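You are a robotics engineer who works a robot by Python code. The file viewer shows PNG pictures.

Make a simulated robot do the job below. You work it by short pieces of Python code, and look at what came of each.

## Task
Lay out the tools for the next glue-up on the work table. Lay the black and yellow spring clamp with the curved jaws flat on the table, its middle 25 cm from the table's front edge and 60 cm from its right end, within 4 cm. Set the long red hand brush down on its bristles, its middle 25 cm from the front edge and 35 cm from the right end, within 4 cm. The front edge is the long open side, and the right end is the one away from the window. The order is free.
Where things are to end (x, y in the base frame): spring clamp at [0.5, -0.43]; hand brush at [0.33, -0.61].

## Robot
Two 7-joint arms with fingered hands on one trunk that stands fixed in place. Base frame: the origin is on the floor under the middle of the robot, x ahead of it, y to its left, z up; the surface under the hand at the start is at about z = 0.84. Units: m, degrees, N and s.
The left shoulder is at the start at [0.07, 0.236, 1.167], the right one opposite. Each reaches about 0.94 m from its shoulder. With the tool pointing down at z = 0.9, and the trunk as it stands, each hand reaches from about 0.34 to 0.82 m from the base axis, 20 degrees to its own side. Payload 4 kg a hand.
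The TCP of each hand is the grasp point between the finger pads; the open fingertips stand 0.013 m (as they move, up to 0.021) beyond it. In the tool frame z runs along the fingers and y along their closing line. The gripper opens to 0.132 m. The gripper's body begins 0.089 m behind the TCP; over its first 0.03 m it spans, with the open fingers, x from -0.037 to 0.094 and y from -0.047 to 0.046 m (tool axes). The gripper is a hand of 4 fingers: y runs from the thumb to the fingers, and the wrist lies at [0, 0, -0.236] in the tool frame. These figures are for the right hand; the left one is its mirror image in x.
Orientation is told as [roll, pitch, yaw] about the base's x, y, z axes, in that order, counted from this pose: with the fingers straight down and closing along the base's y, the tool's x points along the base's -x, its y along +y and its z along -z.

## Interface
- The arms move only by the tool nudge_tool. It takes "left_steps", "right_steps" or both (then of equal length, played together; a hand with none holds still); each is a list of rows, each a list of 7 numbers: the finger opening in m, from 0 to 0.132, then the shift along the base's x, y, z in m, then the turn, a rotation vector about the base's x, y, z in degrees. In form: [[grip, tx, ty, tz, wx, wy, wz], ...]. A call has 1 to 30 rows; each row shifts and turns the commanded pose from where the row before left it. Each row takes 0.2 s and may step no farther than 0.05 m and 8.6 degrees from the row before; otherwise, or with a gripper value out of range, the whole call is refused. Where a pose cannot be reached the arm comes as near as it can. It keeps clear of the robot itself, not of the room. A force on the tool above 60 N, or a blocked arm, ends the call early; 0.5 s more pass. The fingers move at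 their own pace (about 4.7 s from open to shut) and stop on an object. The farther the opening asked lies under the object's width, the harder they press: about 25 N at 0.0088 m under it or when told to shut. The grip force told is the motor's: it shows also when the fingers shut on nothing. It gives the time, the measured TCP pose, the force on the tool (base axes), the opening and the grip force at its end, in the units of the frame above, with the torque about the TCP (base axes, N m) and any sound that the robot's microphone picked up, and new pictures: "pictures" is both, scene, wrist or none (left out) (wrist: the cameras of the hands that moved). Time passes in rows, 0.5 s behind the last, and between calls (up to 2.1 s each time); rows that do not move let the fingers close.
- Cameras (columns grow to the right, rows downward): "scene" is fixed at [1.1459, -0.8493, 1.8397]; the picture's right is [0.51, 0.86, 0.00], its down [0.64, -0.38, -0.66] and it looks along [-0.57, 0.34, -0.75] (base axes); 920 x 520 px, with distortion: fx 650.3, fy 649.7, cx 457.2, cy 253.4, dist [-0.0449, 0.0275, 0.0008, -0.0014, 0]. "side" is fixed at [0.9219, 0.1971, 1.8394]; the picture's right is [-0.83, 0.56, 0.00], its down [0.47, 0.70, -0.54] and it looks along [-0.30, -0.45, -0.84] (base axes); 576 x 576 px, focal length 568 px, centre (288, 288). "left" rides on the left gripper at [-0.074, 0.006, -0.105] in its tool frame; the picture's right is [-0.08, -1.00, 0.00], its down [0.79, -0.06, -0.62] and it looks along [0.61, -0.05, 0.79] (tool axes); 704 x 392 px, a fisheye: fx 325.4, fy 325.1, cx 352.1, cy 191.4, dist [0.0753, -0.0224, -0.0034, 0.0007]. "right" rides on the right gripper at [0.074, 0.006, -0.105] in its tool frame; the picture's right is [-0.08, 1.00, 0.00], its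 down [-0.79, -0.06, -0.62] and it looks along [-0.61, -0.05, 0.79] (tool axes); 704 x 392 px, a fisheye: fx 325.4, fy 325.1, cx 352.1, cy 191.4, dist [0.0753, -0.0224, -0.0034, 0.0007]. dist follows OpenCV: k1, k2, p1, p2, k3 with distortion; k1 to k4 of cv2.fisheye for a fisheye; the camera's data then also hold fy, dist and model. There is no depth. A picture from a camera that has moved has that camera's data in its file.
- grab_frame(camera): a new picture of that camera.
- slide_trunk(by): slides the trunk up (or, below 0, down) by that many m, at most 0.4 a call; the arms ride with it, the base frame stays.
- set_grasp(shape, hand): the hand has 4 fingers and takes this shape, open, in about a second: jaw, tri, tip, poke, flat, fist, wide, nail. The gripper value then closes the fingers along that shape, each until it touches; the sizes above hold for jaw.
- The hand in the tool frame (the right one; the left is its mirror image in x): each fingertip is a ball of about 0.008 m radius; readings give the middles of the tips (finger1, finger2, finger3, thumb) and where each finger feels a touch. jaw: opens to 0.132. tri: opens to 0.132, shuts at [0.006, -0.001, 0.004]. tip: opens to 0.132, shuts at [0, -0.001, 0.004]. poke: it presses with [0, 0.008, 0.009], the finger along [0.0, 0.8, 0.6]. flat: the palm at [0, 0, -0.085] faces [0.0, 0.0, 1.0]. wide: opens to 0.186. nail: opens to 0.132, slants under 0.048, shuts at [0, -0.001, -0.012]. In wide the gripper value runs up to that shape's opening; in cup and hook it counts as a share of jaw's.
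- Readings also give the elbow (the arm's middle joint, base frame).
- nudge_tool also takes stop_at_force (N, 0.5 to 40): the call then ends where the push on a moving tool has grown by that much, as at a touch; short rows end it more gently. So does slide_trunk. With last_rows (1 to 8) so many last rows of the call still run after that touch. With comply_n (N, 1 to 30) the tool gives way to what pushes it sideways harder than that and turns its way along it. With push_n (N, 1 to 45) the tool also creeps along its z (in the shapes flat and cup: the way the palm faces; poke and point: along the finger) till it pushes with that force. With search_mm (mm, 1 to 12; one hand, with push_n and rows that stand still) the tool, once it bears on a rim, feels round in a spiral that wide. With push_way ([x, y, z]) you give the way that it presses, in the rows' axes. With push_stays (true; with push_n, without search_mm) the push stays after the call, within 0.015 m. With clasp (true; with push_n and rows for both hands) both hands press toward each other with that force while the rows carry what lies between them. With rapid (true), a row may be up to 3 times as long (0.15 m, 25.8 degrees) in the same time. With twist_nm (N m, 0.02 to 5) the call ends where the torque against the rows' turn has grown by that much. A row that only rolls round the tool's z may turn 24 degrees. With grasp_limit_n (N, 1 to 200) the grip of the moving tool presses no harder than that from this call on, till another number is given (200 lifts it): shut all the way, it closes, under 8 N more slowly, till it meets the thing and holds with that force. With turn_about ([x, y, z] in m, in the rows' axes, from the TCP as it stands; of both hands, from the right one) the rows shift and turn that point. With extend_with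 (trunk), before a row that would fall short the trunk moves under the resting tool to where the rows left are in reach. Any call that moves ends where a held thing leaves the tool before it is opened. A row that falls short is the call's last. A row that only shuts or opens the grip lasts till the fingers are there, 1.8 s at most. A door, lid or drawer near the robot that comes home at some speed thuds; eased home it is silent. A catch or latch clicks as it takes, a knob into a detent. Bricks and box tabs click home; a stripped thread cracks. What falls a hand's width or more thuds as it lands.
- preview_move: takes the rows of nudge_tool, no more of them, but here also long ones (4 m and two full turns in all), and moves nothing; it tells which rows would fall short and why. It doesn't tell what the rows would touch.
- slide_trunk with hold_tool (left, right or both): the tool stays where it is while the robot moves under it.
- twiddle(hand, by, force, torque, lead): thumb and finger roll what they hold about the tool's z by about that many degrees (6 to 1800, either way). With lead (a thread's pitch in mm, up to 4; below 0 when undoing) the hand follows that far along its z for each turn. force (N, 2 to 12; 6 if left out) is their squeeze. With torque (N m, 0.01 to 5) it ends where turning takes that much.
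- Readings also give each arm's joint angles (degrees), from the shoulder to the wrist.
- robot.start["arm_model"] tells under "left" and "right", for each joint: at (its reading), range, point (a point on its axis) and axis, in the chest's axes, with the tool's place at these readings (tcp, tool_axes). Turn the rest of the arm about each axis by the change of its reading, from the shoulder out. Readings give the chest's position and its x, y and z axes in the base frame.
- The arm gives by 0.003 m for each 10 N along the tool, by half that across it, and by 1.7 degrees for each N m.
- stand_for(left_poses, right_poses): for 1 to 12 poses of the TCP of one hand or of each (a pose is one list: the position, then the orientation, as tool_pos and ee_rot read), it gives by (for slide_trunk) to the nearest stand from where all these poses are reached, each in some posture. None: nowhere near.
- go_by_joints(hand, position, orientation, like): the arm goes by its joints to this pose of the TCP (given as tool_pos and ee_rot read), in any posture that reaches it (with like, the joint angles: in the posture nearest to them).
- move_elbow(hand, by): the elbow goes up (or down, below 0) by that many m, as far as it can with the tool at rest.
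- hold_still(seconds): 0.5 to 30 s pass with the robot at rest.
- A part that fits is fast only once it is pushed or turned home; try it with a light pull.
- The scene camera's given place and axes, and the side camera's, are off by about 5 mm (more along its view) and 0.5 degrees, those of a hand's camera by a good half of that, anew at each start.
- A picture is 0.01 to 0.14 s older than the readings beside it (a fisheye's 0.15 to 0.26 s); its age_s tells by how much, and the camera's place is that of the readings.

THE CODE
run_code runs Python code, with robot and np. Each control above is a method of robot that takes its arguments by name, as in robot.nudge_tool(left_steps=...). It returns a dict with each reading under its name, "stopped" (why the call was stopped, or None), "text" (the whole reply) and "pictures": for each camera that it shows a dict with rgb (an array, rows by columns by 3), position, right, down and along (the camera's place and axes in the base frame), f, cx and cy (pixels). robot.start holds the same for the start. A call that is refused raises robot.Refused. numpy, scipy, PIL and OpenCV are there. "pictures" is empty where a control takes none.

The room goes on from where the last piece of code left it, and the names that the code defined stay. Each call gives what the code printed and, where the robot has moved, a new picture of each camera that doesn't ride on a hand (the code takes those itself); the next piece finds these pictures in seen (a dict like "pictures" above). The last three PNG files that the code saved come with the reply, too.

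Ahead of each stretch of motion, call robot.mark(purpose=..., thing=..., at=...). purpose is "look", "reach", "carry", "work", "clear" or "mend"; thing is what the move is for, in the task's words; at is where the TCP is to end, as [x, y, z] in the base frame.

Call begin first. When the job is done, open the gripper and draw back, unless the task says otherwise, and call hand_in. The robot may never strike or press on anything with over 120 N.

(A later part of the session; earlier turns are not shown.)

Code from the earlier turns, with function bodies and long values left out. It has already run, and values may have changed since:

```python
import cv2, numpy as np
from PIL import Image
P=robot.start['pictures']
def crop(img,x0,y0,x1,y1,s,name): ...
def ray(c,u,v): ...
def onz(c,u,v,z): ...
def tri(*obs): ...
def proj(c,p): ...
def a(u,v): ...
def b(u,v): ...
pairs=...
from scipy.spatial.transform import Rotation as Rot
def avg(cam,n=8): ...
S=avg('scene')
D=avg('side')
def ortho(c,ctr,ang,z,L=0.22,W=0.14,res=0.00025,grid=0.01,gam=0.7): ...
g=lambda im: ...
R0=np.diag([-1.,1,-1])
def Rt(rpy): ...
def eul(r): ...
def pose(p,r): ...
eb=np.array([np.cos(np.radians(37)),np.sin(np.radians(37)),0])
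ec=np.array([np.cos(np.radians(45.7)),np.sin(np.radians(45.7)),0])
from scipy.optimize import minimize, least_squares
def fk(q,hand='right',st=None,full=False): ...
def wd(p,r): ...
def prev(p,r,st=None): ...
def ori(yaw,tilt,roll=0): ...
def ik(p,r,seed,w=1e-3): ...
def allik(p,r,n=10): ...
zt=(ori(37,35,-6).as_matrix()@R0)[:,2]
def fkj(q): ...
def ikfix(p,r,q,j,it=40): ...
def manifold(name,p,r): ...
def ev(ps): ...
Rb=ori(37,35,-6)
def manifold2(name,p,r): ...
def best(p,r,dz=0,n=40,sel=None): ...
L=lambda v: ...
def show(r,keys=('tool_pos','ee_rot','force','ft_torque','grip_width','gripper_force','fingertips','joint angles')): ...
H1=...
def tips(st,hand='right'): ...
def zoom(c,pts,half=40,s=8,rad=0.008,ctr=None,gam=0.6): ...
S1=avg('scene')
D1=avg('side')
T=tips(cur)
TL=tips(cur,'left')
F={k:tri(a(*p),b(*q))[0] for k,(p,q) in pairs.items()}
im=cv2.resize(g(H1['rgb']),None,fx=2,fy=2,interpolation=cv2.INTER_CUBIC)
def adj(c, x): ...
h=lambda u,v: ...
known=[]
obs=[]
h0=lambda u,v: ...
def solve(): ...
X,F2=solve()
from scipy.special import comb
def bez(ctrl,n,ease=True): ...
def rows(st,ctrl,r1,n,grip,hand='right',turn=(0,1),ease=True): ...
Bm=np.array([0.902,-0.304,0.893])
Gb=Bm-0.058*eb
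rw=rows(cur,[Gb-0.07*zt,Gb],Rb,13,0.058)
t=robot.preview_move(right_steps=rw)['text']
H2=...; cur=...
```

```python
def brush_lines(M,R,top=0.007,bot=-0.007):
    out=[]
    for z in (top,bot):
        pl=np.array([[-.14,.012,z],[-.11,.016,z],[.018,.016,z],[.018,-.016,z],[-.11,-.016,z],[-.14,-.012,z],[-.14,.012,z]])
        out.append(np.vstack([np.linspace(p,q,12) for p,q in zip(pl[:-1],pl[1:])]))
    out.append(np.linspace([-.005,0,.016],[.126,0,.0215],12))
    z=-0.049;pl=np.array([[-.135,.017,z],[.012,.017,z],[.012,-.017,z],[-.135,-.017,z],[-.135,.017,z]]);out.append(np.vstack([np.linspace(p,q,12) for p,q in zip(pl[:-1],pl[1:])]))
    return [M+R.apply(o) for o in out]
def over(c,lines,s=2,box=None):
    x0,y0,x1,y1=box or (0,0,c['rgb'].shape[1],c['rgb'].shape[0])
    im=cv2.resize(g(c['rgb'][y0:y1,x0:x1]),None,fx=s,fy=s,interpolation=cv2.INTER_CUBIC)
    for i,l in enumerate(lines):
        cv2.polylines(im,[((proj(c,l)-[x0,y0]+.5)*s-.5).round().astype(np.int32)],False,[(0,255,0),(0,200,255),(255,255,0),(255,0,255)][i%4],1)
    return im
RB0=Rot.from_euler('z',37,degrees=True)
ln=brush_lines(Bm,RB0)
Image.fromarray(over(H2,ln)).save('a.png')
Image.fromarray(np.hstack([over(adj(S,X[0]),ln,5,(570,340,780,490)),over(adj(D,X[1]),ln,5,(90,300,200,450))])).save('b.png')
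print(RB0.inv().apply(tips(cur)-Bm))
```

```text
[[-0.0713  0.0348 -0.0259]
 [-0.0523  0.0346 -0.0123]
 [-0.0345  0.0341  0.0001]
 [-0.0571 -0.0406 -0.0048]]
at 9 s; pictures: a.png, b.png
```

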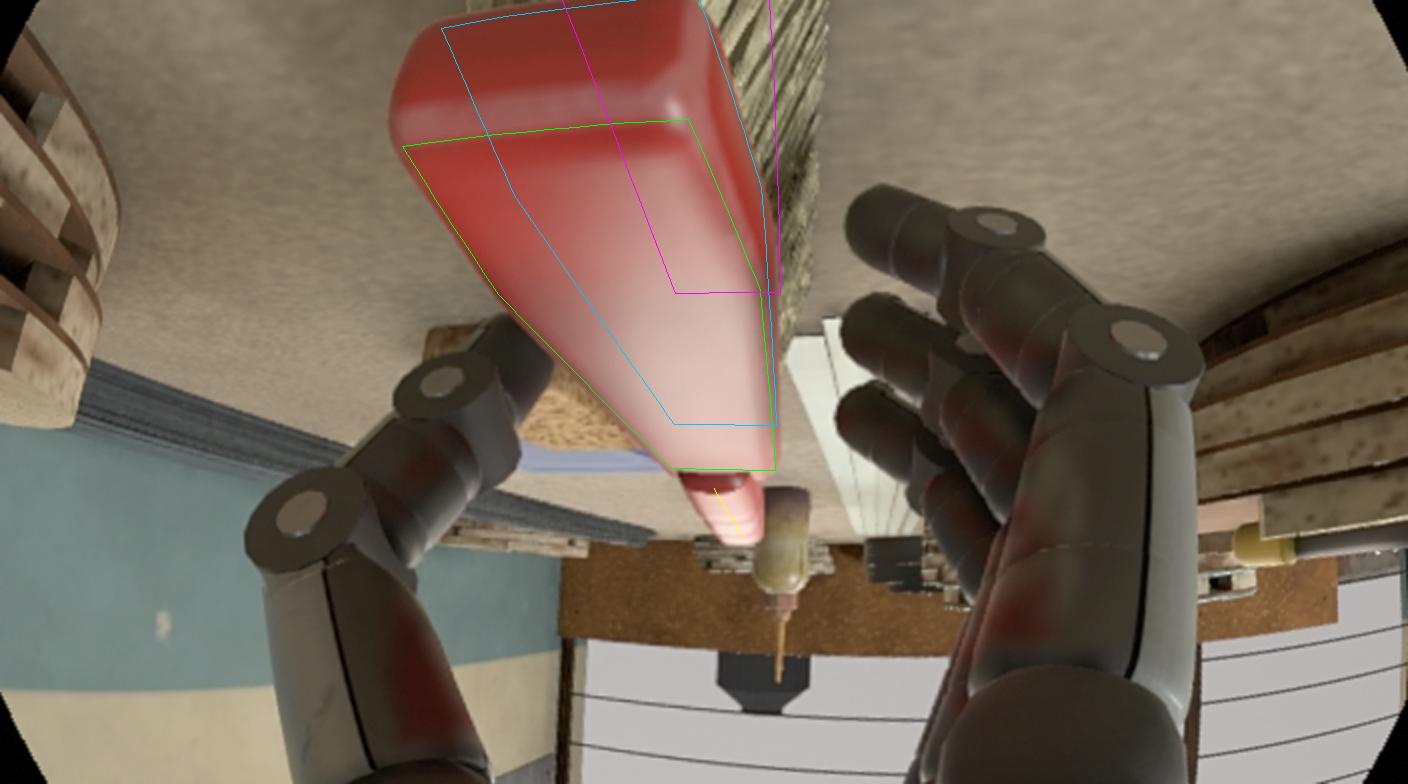

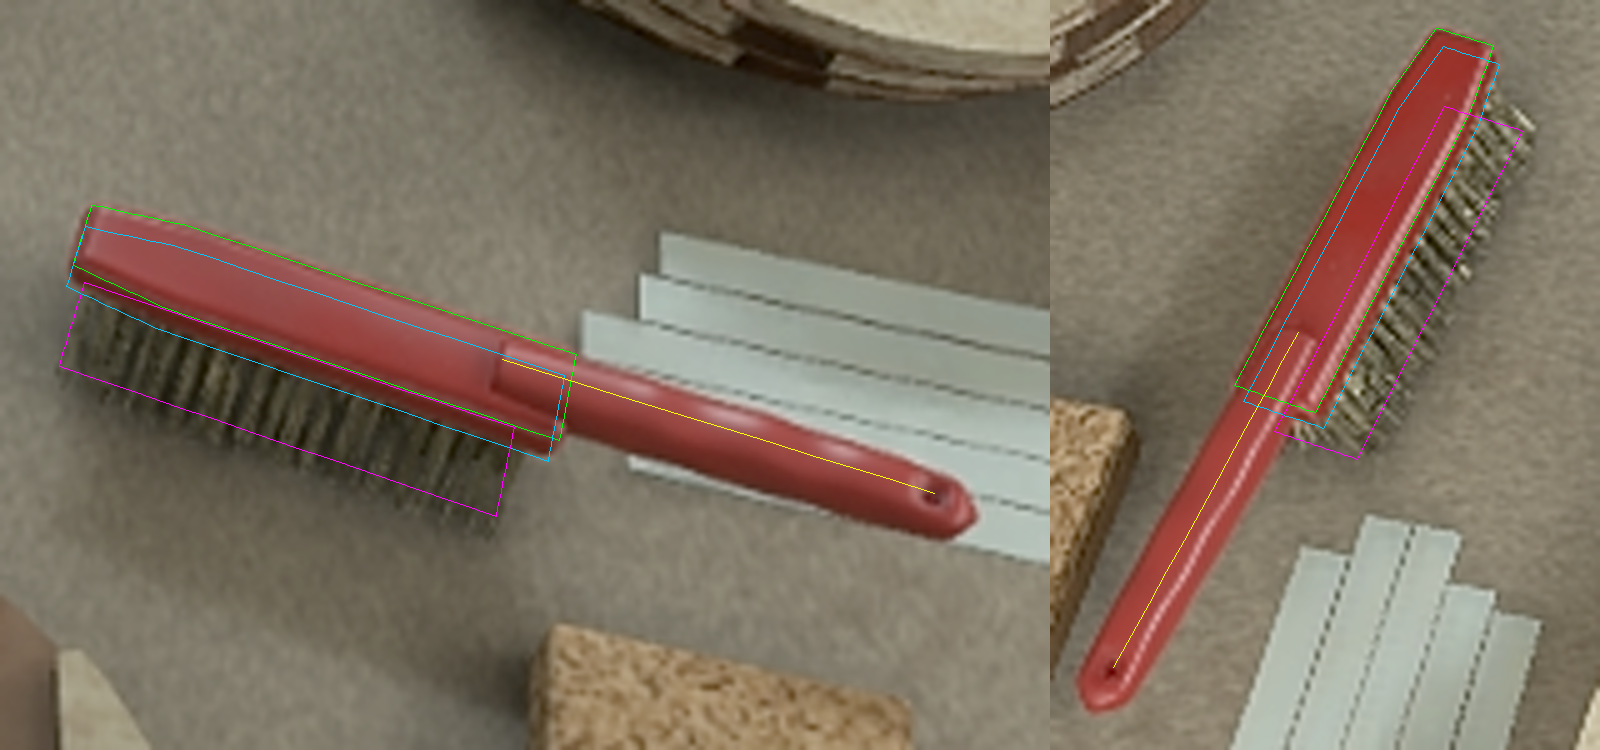

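```python
d=RB0.apply([0,0.003,0.002])
robot.mark(purpose='reach',thing='hand brush',at=L(np.array(cur['right_tool_pos'])+d))
rw=[[0.018,*map(float,d/2),0,0,0]]*2+[[0.018,0,0,0,0,0,0]]*5
cur=robot.nudge_tool(right_steps=rw,grasp_limit_n=18); show(cur); print(RB0.inv().apply(tips(cur)-Bm))
def look():
    global Hc,Sc,Dc
    Hc=adj(avg('right',4),X[2]);Sc=adj(avg('scene',6),X[0]);Dc=adj(avg('side',6),X[1])
look()
Image.fromarray(over(Hc,ln)).save('a.png')
Image.fromarray(np.hstack([over(Sc,ln,5,(570,340,780,490)),over(Dc,ln,5,(90,300,200,450))])).save('b.png')
```

```text
stopped None t 11.1 chest [0.0057, -0.0024, 1.1671]
  tool_pos [0.8533, -0.3363, 0.8913]
  ee_rot [-6.2, -34.9, 37.3]
  force [-0.2, 0.0, 0.4]
  ft_torque [0.03, 0.02, 0.0]
  grip_width 0.0301
  gripper_force 17.8
  fingertips [[0.0228, 0.0168, 0.0025], [0.0, 0.0256, 0.0051], [-0.023, 0.024, 0.0053], [0.0001, -0.0244, 0.0035]]
  joint angles [93.8, 25.4, -116.0, 30.2, -41.2, 30.1, -11.4]
  left_mean force [-0.12, 0.1, -0.07]
  right_mean force [0.24, -0.08, 0.28]
  right_touch [[0.024, 0.0112, 0.0036], [-0.0002, 0.0195, 0.0044], [-0.0233, 0.0189, 0.0054], [0.0002, -0.0171, 0.0035]]
  right joints allow a turn about the tool's z of [190.0, -190.0]
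[[-0.0747  0.0199 -0.0183]
 [-0.054   0.0284 -0.0081]
 [-0.0351  0.0269  0.005 ]
 [-0.0578 -0.0211 -0.0024]]
at 11 s; pictures: scene, side, a.png, b.png
```

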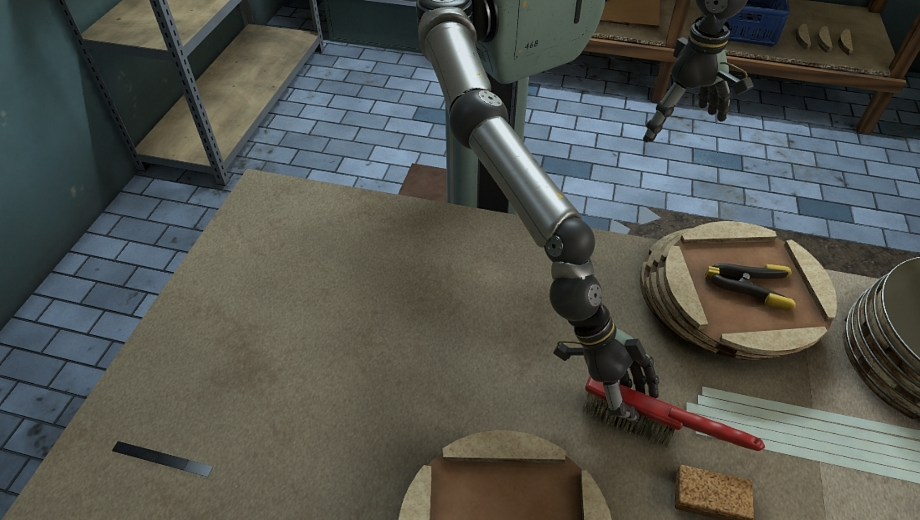

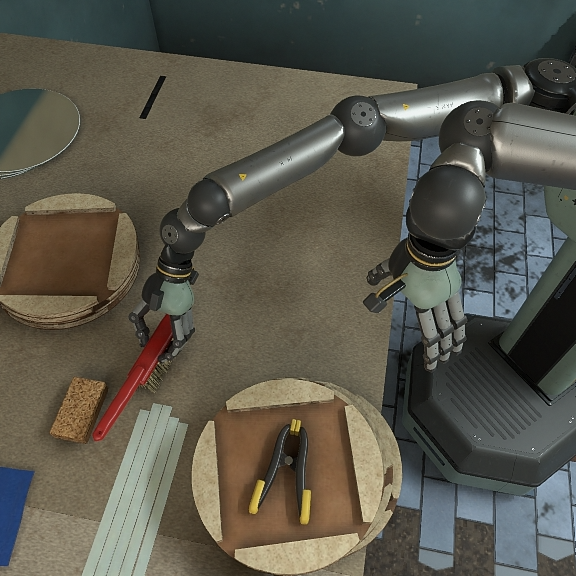

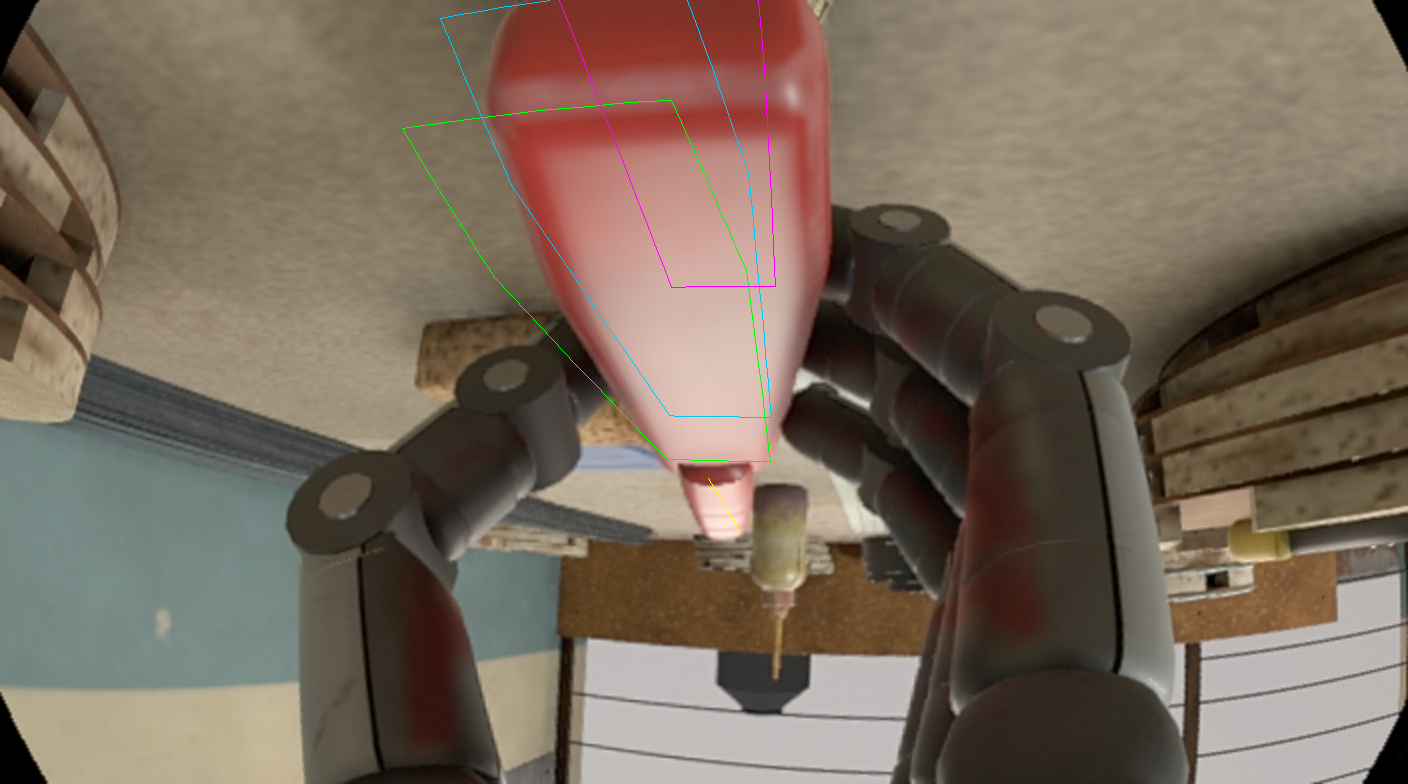

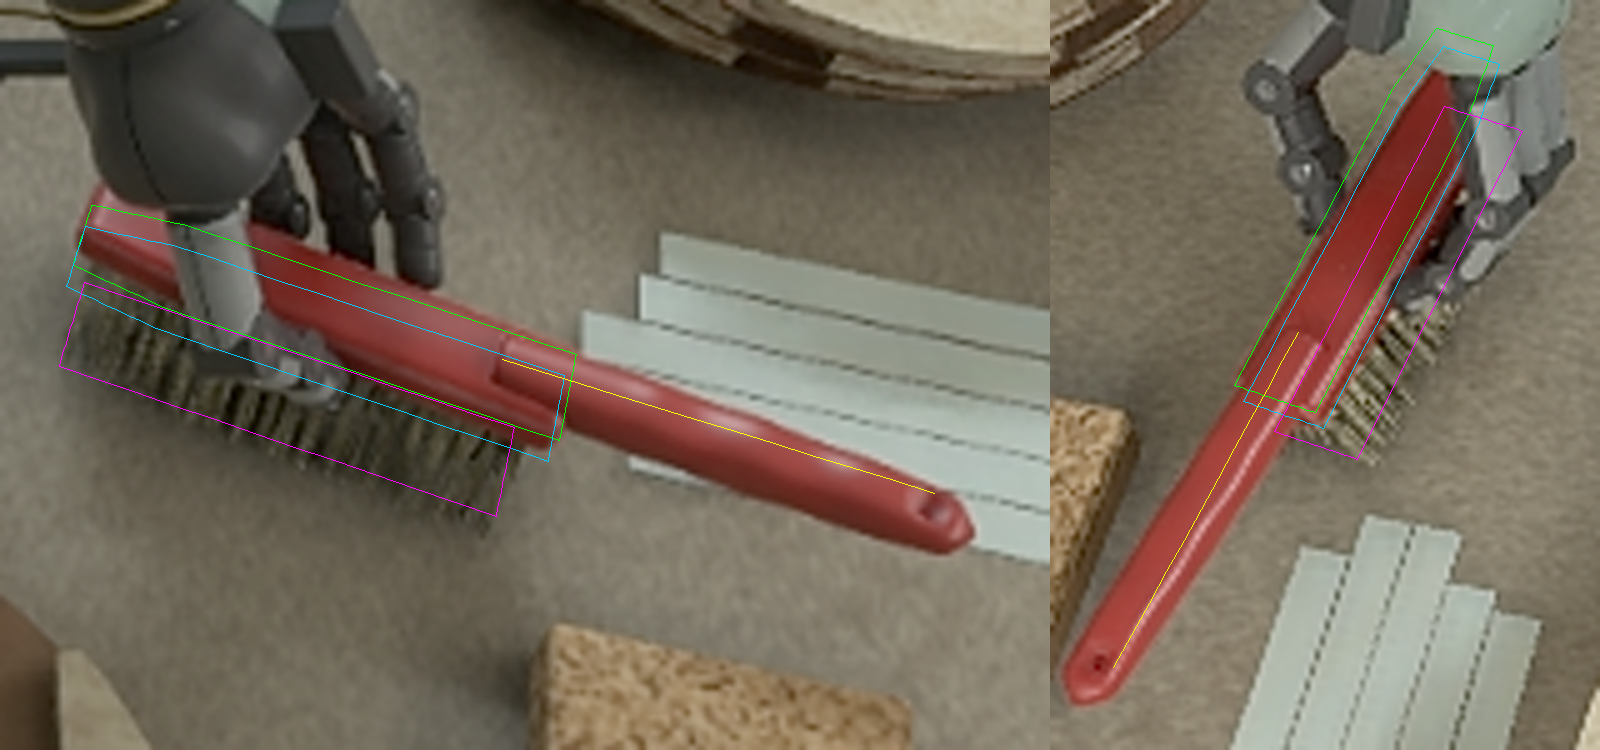

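```python
grab_b=cur
Rg=Rt(cur['right_ee_rot']); off_b=(Bm+RB0.apply([0,0.001,0]))-np.array(cur['right_tool_pos'])
def bplace(turn):
    Rz=Rot.from_euler('z',turn,degrees=True); p=np.array([0.33,-0.61,0])-Rz.apply(off_b); p[2]=grab_b['right_tool_pos'][2]; return p,Rz*Rg
p0=np.array(cur['right_tool_pos'])
for turn in (-25,-35,-50):
    p,r=bplace(turn)
    rw=rows(cur,[p0+[-0.02,0,0.14],p+[0,0,0.14],p],r,26,0.018,turn=(0.1,0.9))
    print(turn,p,robot.preview_move(right_steps=rw)['text'].split('\n')[0])
```

```text
-25 [ 0.2724 -0.6197  0.8913] every row is in reach
-35 [ 0.2716 -0.6095  0.8913] every row is in reach
-50 [ 0.2737 -0.5944  0.8913] every row is in reach
at 11 s; pictures: scene, side
```

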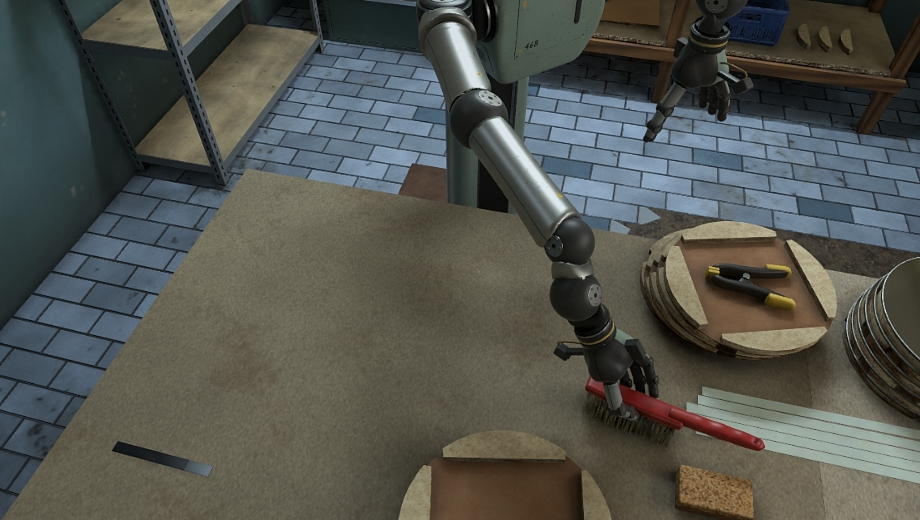

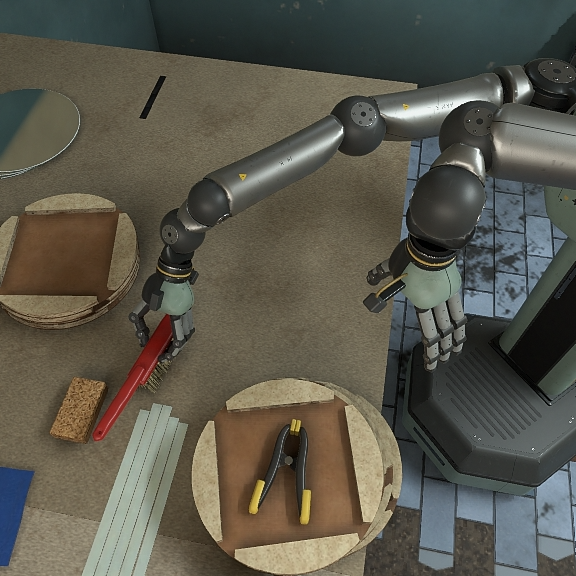

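```python
Cp=np.array([0.7748,-0.0138,0.930]); Gc=Cp-0.010*ec
def seq(st,wps,hand='right'):
    p=np.array(st[hand+'_tool_pos']);r=Rt(st[hand+'_ee_rot']);out=[]
    for q,rr in wps:
        q=p if q is None else np.array(q); rr=r if rr is None else rr
        out.append([0.06,*map(float,q-p),*map(float,(rr*r.inv()).as_rotvec(degrees=True))]);p,r=q,rr
    return out
lp=np.array(cur['left_tool_pos'])
for dz in (0,0.06,0.1):
  for turn in (-35,-50):
    for tl in (16,20):
        z=np.array([0,0,-dz]);p,r=bplace(turn);Rc=ori(45.7,tl)
        up=lambda hh:np.array([0,0,hh])
        w=[(p0+up(0.1)+z,Rg),(p+up(0.06)+z,r),(p+z,r),(p+up(0.08)+z,r),(np.array([0.5,-0.35,1.02])+z,ori(25,25,-3)),(Gc-0.03*ec+up(0.09)+z,Rc),(Gc+z,Rc),(Gc-0.02*ec+up(0.07)+z,Rc),(np.array([0.485,-0.43,0.95])+z,ori(0,tl)),(np.array([0.485,-0.43,0.865])+z,ori(0,tl)),(np.array([0.45,-0.43,1.0])+z,ori(0,tl))]
        lw=[(None,None)]*4+[(lp+[-0.03,0.28,0],None)]+[(None,None)]*6
        t=robot.preview_move(right_steps=seq(cur,w),left_steps=seq(cur,lw,'left'))['text']
        print(dz,turn,tl,[x for x in t.split('\n') if 'fingertips' not in x])
```

```text
0 -35 16 ['right hand would fall short: row 6, 7, 8, 9 (row 6: joint 1, 2 at its end (1 is at the shoulder); short by 0.146 m and 9.0 degrees; another posture of the arm reaches the last pose; with extend_with the robot looks for a place from which the rows are in reach)']
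0 -35 20 ['right hand would fall short: row 6, 7, 8, 9 (row 6: joint 1, 2 at its end (1 is at the shoulder); short by 0.134 m and 8.0 degrees; another posture of the arm reaches the last pose; with extend_with the robot looks for a place from which the rows are in reach)']
0 -50 16 ['right hand would fall short: row 6, 7, 8, 9 (row 6: joint 1, 2 at its end (1 is at the shoulder); short by 0.146 m and 9.0 degrees; another posture of the arm reaches the last pose; with extend_with the robot looks for a place from which the rows are in reach)']
0 -50 20 ['right hand would fall short: row 6, 7, 8, 9 (row 6: joint 1, 2 at its end (1 is at the shoulder); short by 0.134 m and 8.0 degrees; another posture of the arm reaches the last pose; with extend_with the robot looks for a place from which the rows are in reach)']
0.06 -35 16 ['every row is in reach']
0.06 -35 20 ['every row is in reach']
0.06 -50 16 ['every row is in reach']
0.06 -50 20 ['every row is in reach']
0.1 -35 16 ['every row is in reach']
0.1 -35 20 ['every row is in reach']
0.1 -50 16 ['every row is in reach']
0.1 -50 20 ['every row is in reach']
at 11 s; pictures: scene, side
```

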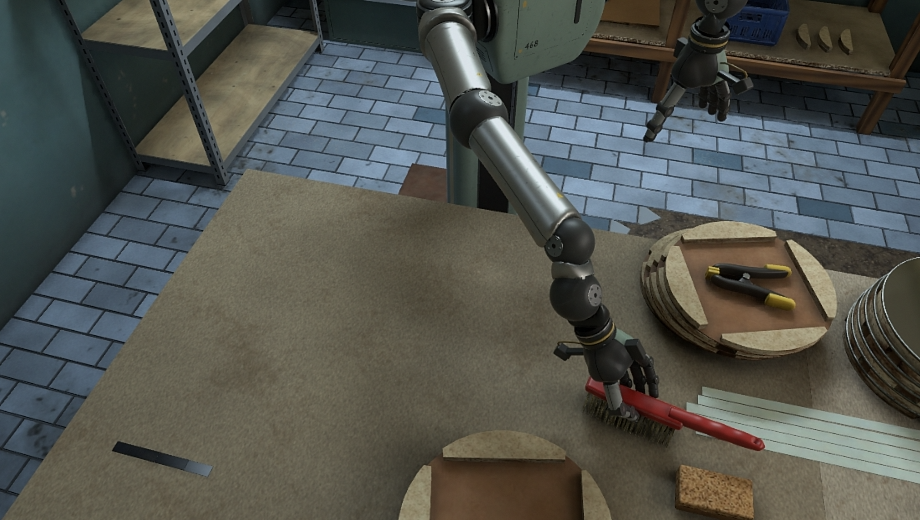

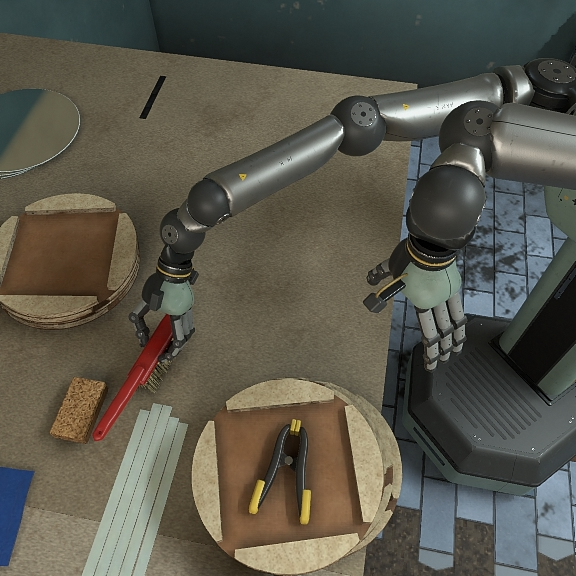

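```python
Pb,Rpb=bplace(-42)
robot.mark(purpose='carry',thing='hand brush',at=L(Pb))
cur=robot.slide_trunk(by=0.09); show(cur); look()
ln=brush_lines(np.array(cur['right_tool_pos'])+off_b,Rot.from_euler('z',34,degrees=True))
Image.fromarray(over(Hc,ln)).save('a.png')
Image.fromarray(np.hstack([over(Sc,ln,5,(585,320,815,470)),over(Dc,ln,5,(70,280,190,430))])).save('b.png')
```

```text
stopped None t 12.8 chest [0.0064, -0.0031, 1.2575]
  tool_pos [0.8559, -0.3369, 0.9796]
  ee_rot [-6.2, -34.9, 37.3]
  force [-0.2, 0.1, -2.1]
  ft_torque [-0.08, 0.03, 0.0]
  grip_width 0.0305
  gripper_force 18.1
  fingertips [[0.0228, 0.0168, 0.0025], [0.0, 0.0256, 0.0051], [-0.023, 0.024, 0.0053], [0.0001, -0.0244, 0.0035]]
  joint angles [94.2, 25.8, -117.3, 31.3, -40.1, 30.3, -10.0]
  right_touch [[0.0245, 0.0093, 0.0029], [-0.0007, 0.0192, 0.0054], [-0.023, 0.0186, 0.0046], [0.0, -0.0167, 0.0027]]
at 13 s; pictures: scene, side, a.png, b.png
```

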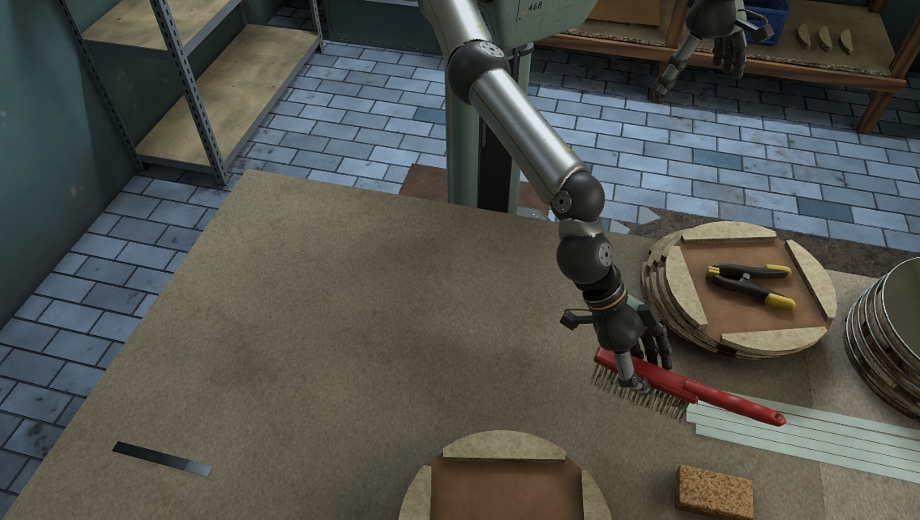

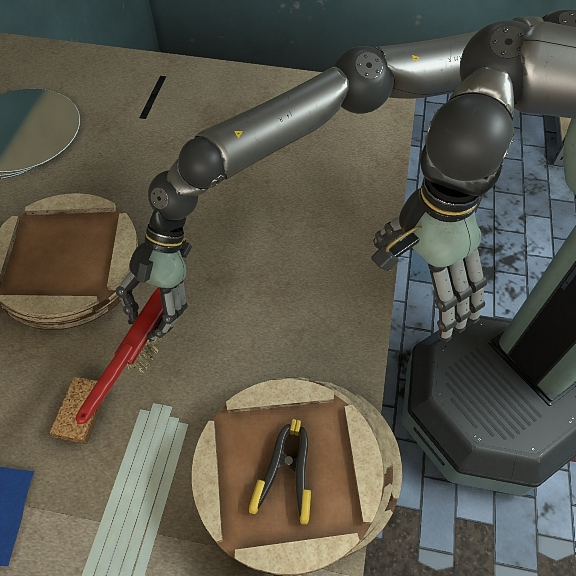

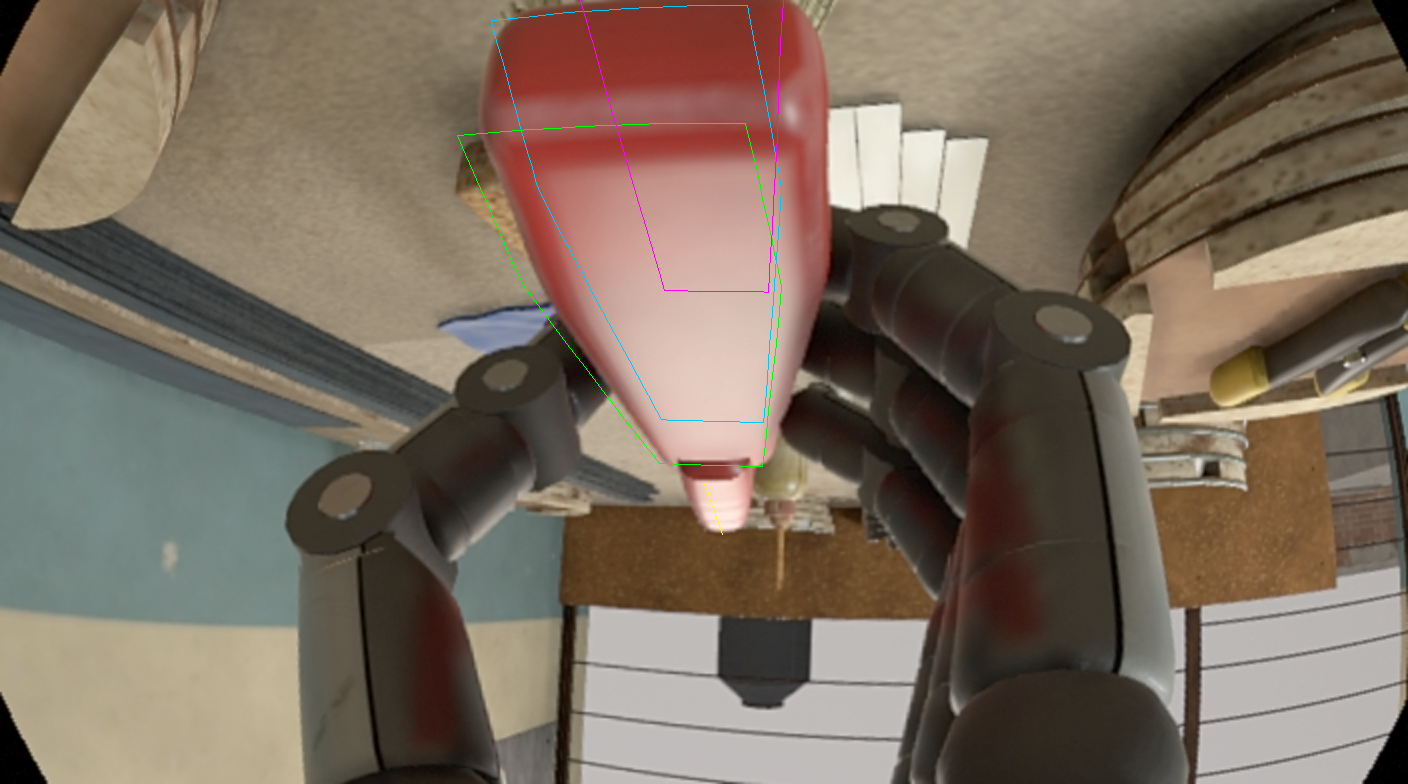

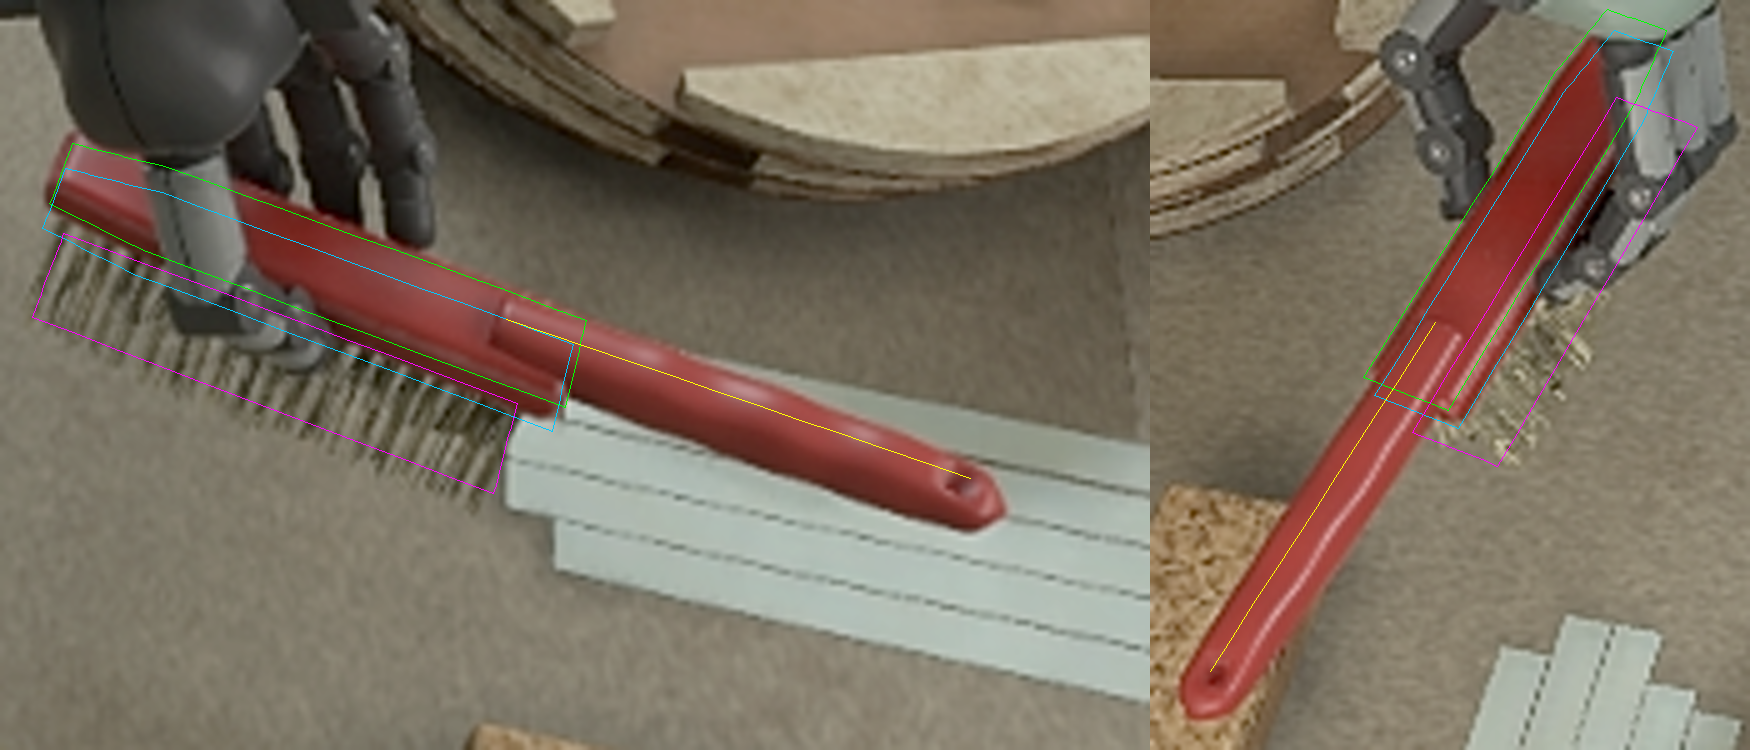

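```python
e34=ev(34);n34=ev(124)
Rfix=Rot.from_rotvec(np.radians(3)*e34)*Rot.from_rotvec(np.radians(-1.2)*n34)
Rz=Rot.from_euler('z',-42,degrees=True); Rpb=Rz*Rfix*Rg
off2=off_b+0.003*n34-0.001*e34
Pb=np.array([0.33,-0.61,0])-Rz.apply(off2);Pb[2]=0.891
p0=np.array(cur['right_tool_pos'])
rw=rows(cur,[p0+[-0.25,-0.09,0],Pb+[0.04,0.02,0.085],Pb+up(0.012)],Rpb,22,0.018,turn=(0.05,0.9))
end={'right_tool_pos':Pb+up(0.012),'right_ee_rot':eul(Rpb)};Rc=ori(45.7,16)
rest=seq(end,[(Pb,None),(Pb+up(0.08),None),(np.array([0.5,-0.35,1.02]),ori(25,25,-3)),(Gc-0.03*ec+up(0.09),Rc),(Gc,Rc)])
lw=[[0.132,0,0,0,0,0,0]]*24+[[0.132,-0.03,0.25,0,0,0,0]]+[[0.132,0,0,0,0,0,0]]*2
t=robot.preview_move(right_steps=rw+rest,left_steps=lw)['text'];print(t)
if t.startswith('every row'):
    robot.mark(purpose='carry',thing='hand brush',at=L(Pb))
    cur=robot.nudge_tool(right_steps=rw); show(cur); look()
    dR=Rt(cur['right_ee_rot'])*Rg.inv()
    ln=brush_lines(np.array(cur['right_tool_pos'])+dR.apply(off2),Rot.from_euler('z',-8,degrees=True))
    Image.fromarray(over(Hc,ln)).save('a.png')
    Image.fromarray(np.hstack([over(Sc,ln,5,(270,210,440,370)),over(Dc,ln,5,(230,90,390,250))])).save('b.png')
```

```text
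every row is in reach
left fingertips at the last pose, as now bent (base frame): [[0.55, 0.288, 1.233], [0.527, 0.288, 1.233], [0.504, 0.288, 1.233], [0.527, 0.138, 1.234]]
right fingertips at the last pose, as now bent (base frame): [[0.74, -0.023, 0.921], [0.75, -0.001, 0.926], [0.766, 0.014, 0.932], [0.784, -0.036, 0.928]]
stopped None t 18.3 chest [0.0033, -0.0038, 1.258]
  tool_pos [0.2728, -0.6044, 0.9031]
  ee_rot [-2.7, -36.0, -6.8]
  force [-0.2, -0.2, -2.2]
  ft_torque [0.02, 0.06, -0.01]
  grip_width 0.0301
  gripper_force 17.5
  fingertips [[0.0228, 0.0168, 0.0025], [0.0002, 0.0236, 0.0049], [-0.023, 0.024, 0.0053], [0.0001, -0.0244, 0.0035]]
  joint angles [95.6, 139.8, -111.1, 124.3, -41.1, -8.2, -15.4]
  right_touch [[0.0243, 0.0101, 0.0035], [0.0004, 0.0185, 0.0057], [-0.0229, 0.0185, 0.0056], [0.0, -0.0167, 0.0035]]
  right joints allow a turn about the tool's z of [190.0, -160.0]
at 18 s; pictures: scene, side, a.png, b.png
```

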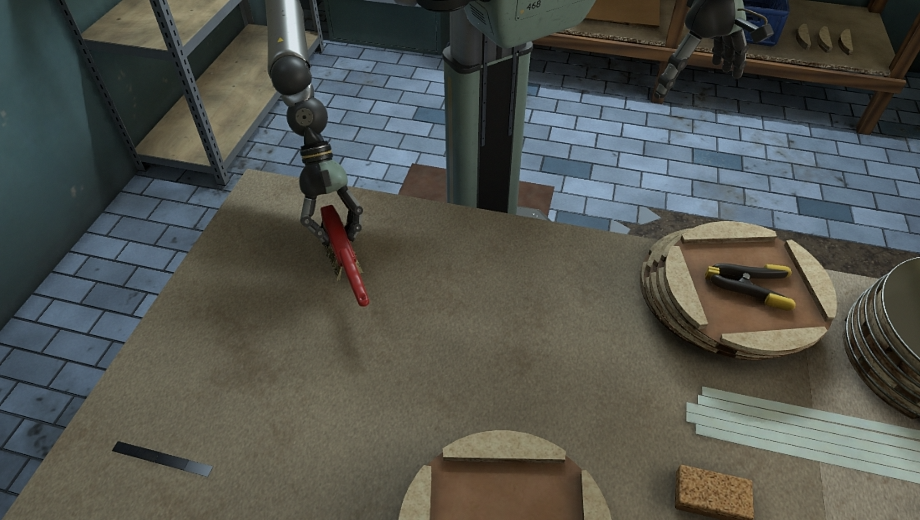

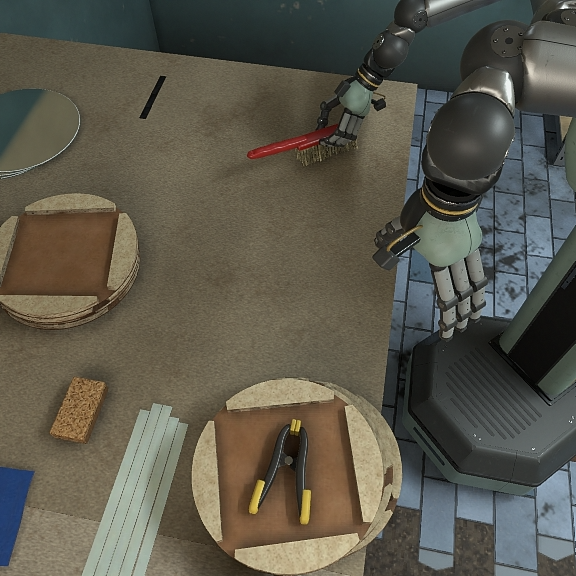

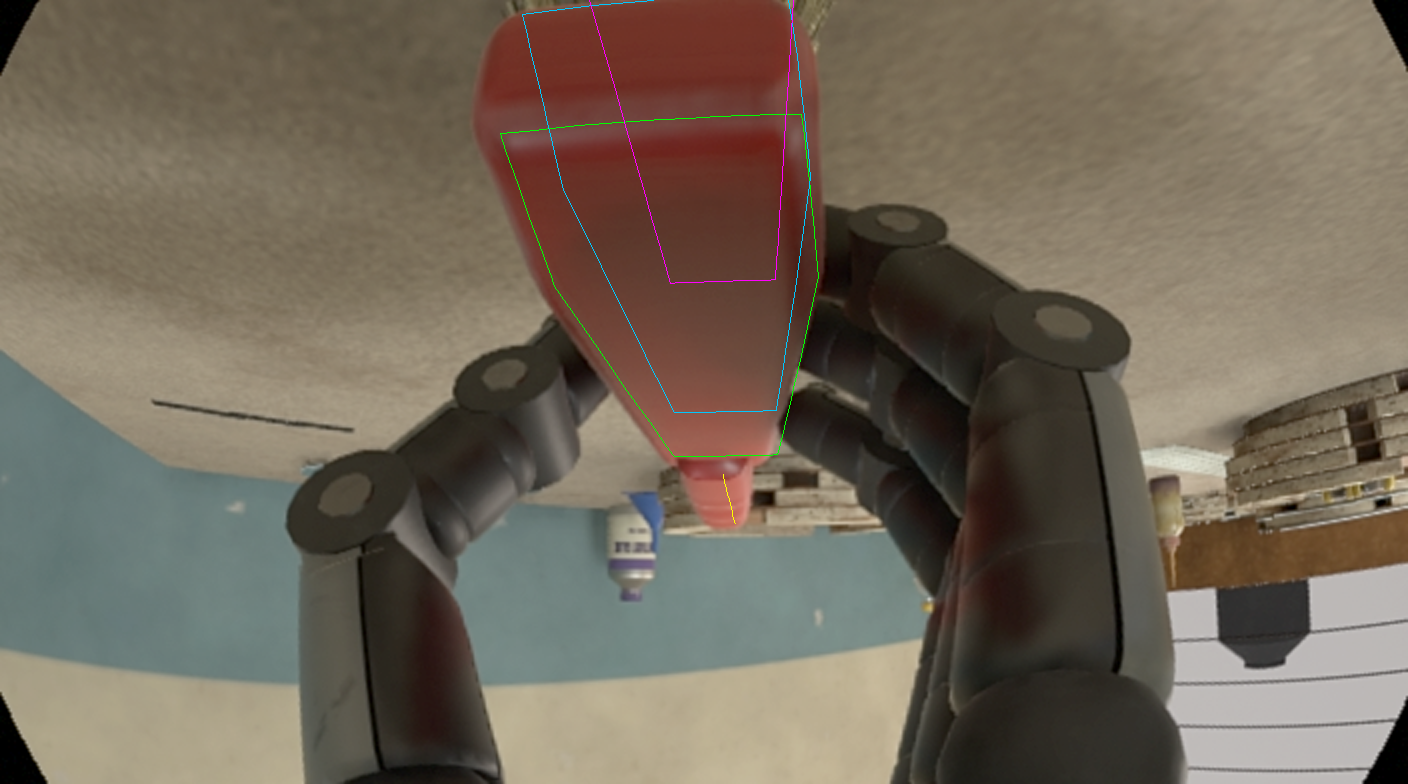

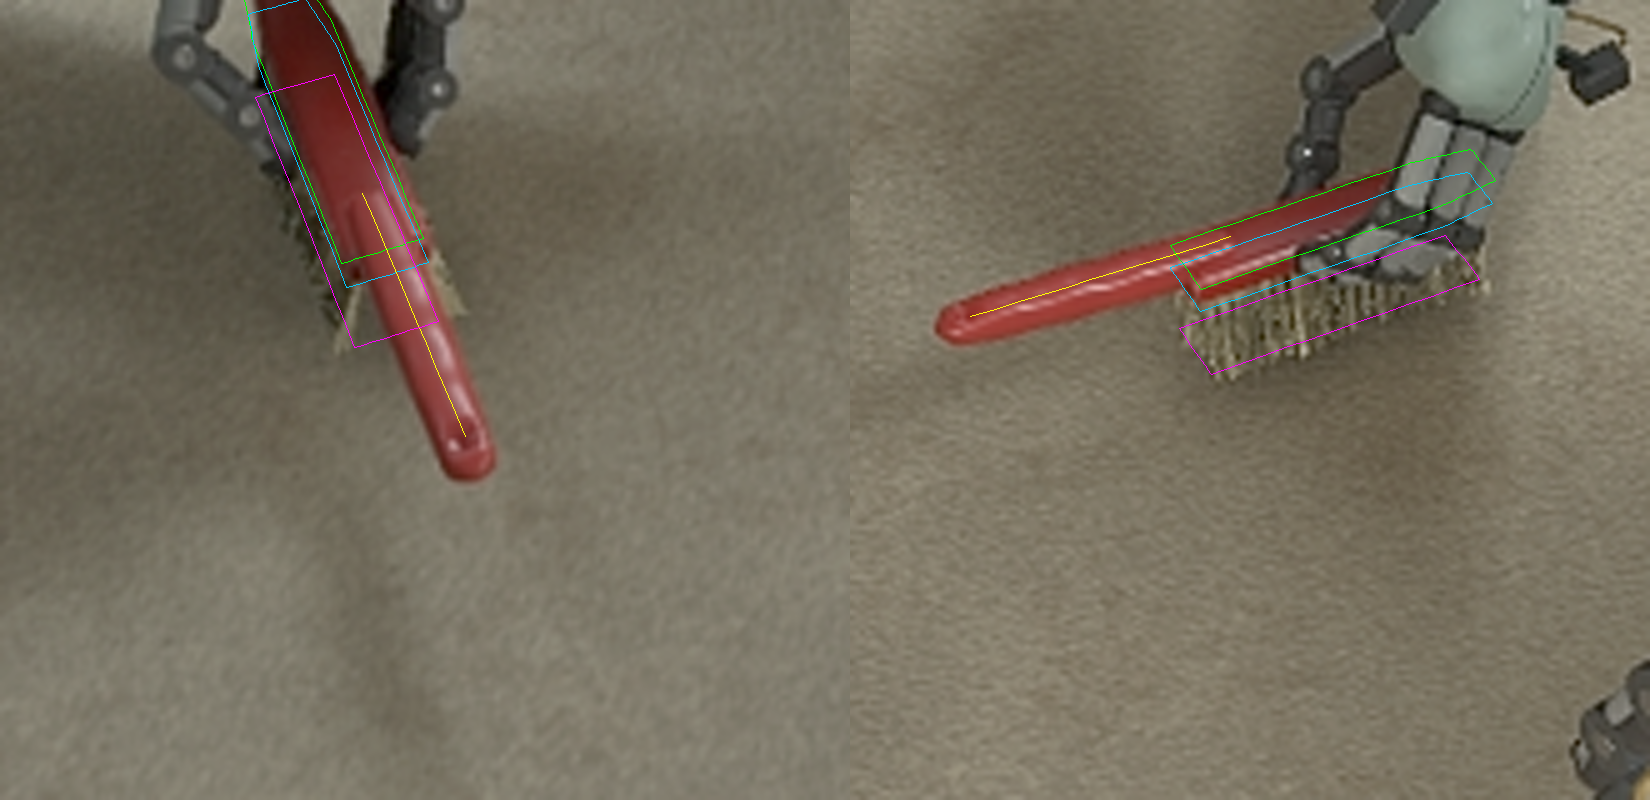

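```python
robot.mark(purpose='carry',thing='hand brush',at=L(Pb))
rw=[[0.018,0,0,-0.0035,0,0,0]]*2+[[0.018,0,0,-0.0015,0,0,0]]*9
cur=robot.nudge_tool(right_steps=rw,stop_at_force=2.5); show(cur)
```

```text
stopped stopped in row 9 (right hand): the force on the tool changed by as much as was asked; the commanded pose now lies on the row's line, as far along as the tool got t 20.6 chest [0.0033, -0.0031, 1.2571]
  tool_pos [0.2729, -0.605, 0.8904]
  ee_rot [-2.8, -36.2, -6.9]
  force [-0.6, -0.3, -1.4]
  ft_torque [-0.03, 0.01, 0.01]
  grip_width 0.0301
  gripper_force 18.2
  fingertips [[0.0228, 0.0168, 0.0025], [0.0002, 0.0236, 0.0049], [-0.023, 0.024, 0.0053], [0.0001, -0.0244, 0.0035]]
  joint angles [92.0, 138.1, -113.5, 123.6, -35.4, -8.0, -15.6]
  right_touch [[0.0235, 0.0101, 0.0035], [-0.0002, 0.0187, 0.0051], [-0.0229, 0.0184, 0.0052], [0.0004, -0.0174, 0.0028]]
  right joints allow a turn about the tool's z of [190.0, -170.0]
  stopped in row 9 (right hand) the force on the tool changed by as much as was asked; the commanded pose now lies on the row's line, as far along as the tool got
at 21 s; pictures: scene, side
```

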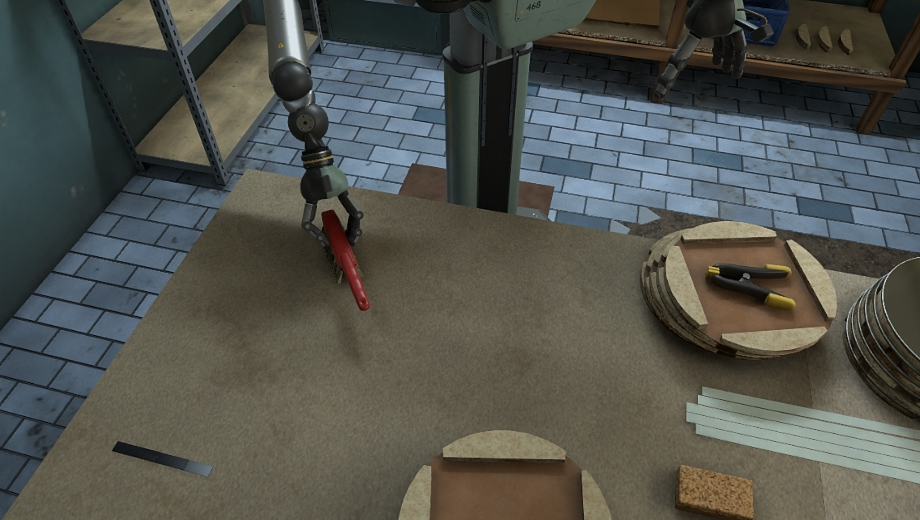

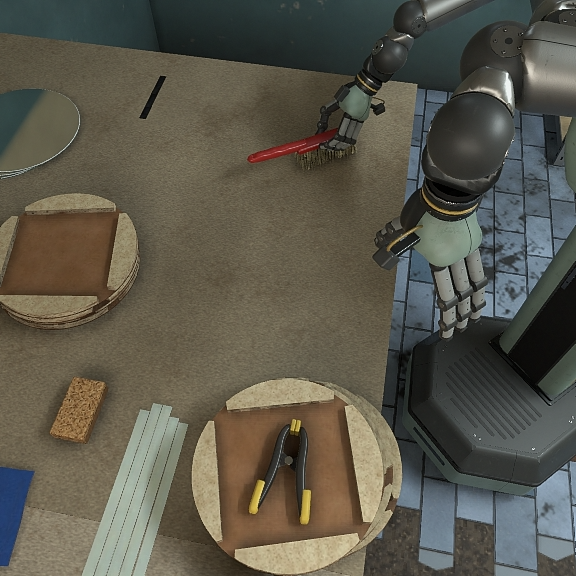

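```python
p0=np.array(cur['right_tool_pos']); Rc=ori(45.7,16); zc=(Rc.as_matrix()@R0)[:,2]; PreC=Gc-0.085*zc
U=p0+up(0.07)
rw1=[[0.06,0,0,0,0,0,0]]+rows(cur,[U],None,4,0.078)
end={'right_tool_pos':U,'right_ee_rot':cur['right_ee_rot']}
rw2=rows(end,[U+[0.12,0.12,0.06],PreC+[-0.09,-0.09,0.04],PreC],Rc,22,0.078,turn=(0,0.9))
lw2=rows(cur,[np.array(cur['left_tool_pos'])+[-0.03,0.18,0]],None,12,0.132,'left')+[[0.132,0,0,0,0,0,0]]*10
t=robot.preview_move(right_steps=rw1+rw2+[[0.078,*map(float,Gc-PreC),0,0,0]],left_steps=[[0.132,0,0,0,0,0,0]]*5+lw2+[[0.132,0,0,0,0,0,0]])['text'];print(t)
if t.startswith('every row'):
    robot.mark(purpose='clear',thing='hand brush',at=L(U))
    cur=robot.nudge_tool(right_steps=rw1); show(cur)
```

```text
every row is in reach
left fingertips at the last pose, as now bent (base frame): [[0.549, 0.218, 1.234], [0.526, 0.218, 1.234], [0.503, 0.218, 1.234], [0.526, 0.068, 1.234]]
right fingertips at the last pose, as now bent (base frame): [[0.739, -0.024, 0.92], [0.75, -0.003, 0.925], [0.766, 0.013, 0.931], [0.784, -0.037, 0.927]]
stopped None t 23.2 chest [0.0016, -0.0028, 1.2575]
  tool_pos [0.2704, -0.604, 0.9611]
  ee_rot [-2.8, -36.2, -7.0]
  force [-0.1, 0.1, 0.1]
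  ft_torque [0.0, -0.03, 0.04]
  grip_width 0.0766
  gripper_force 0.1
  fingertips [[0.0228, 0.0464, 0.0052], [0.0002, 0.0453, 0.0052], [-0.0225, 0.0455, 0.0066], [-0.0003, -0.048, 0.0045]]
  joint angles [87.5, 140.4, -98.7, 128.1, -44.1, -3.3, -7.6]
  right joints allow a turn about the tool's z of [180.0, -170.0]
at 23 s; pictures: scene, side
```

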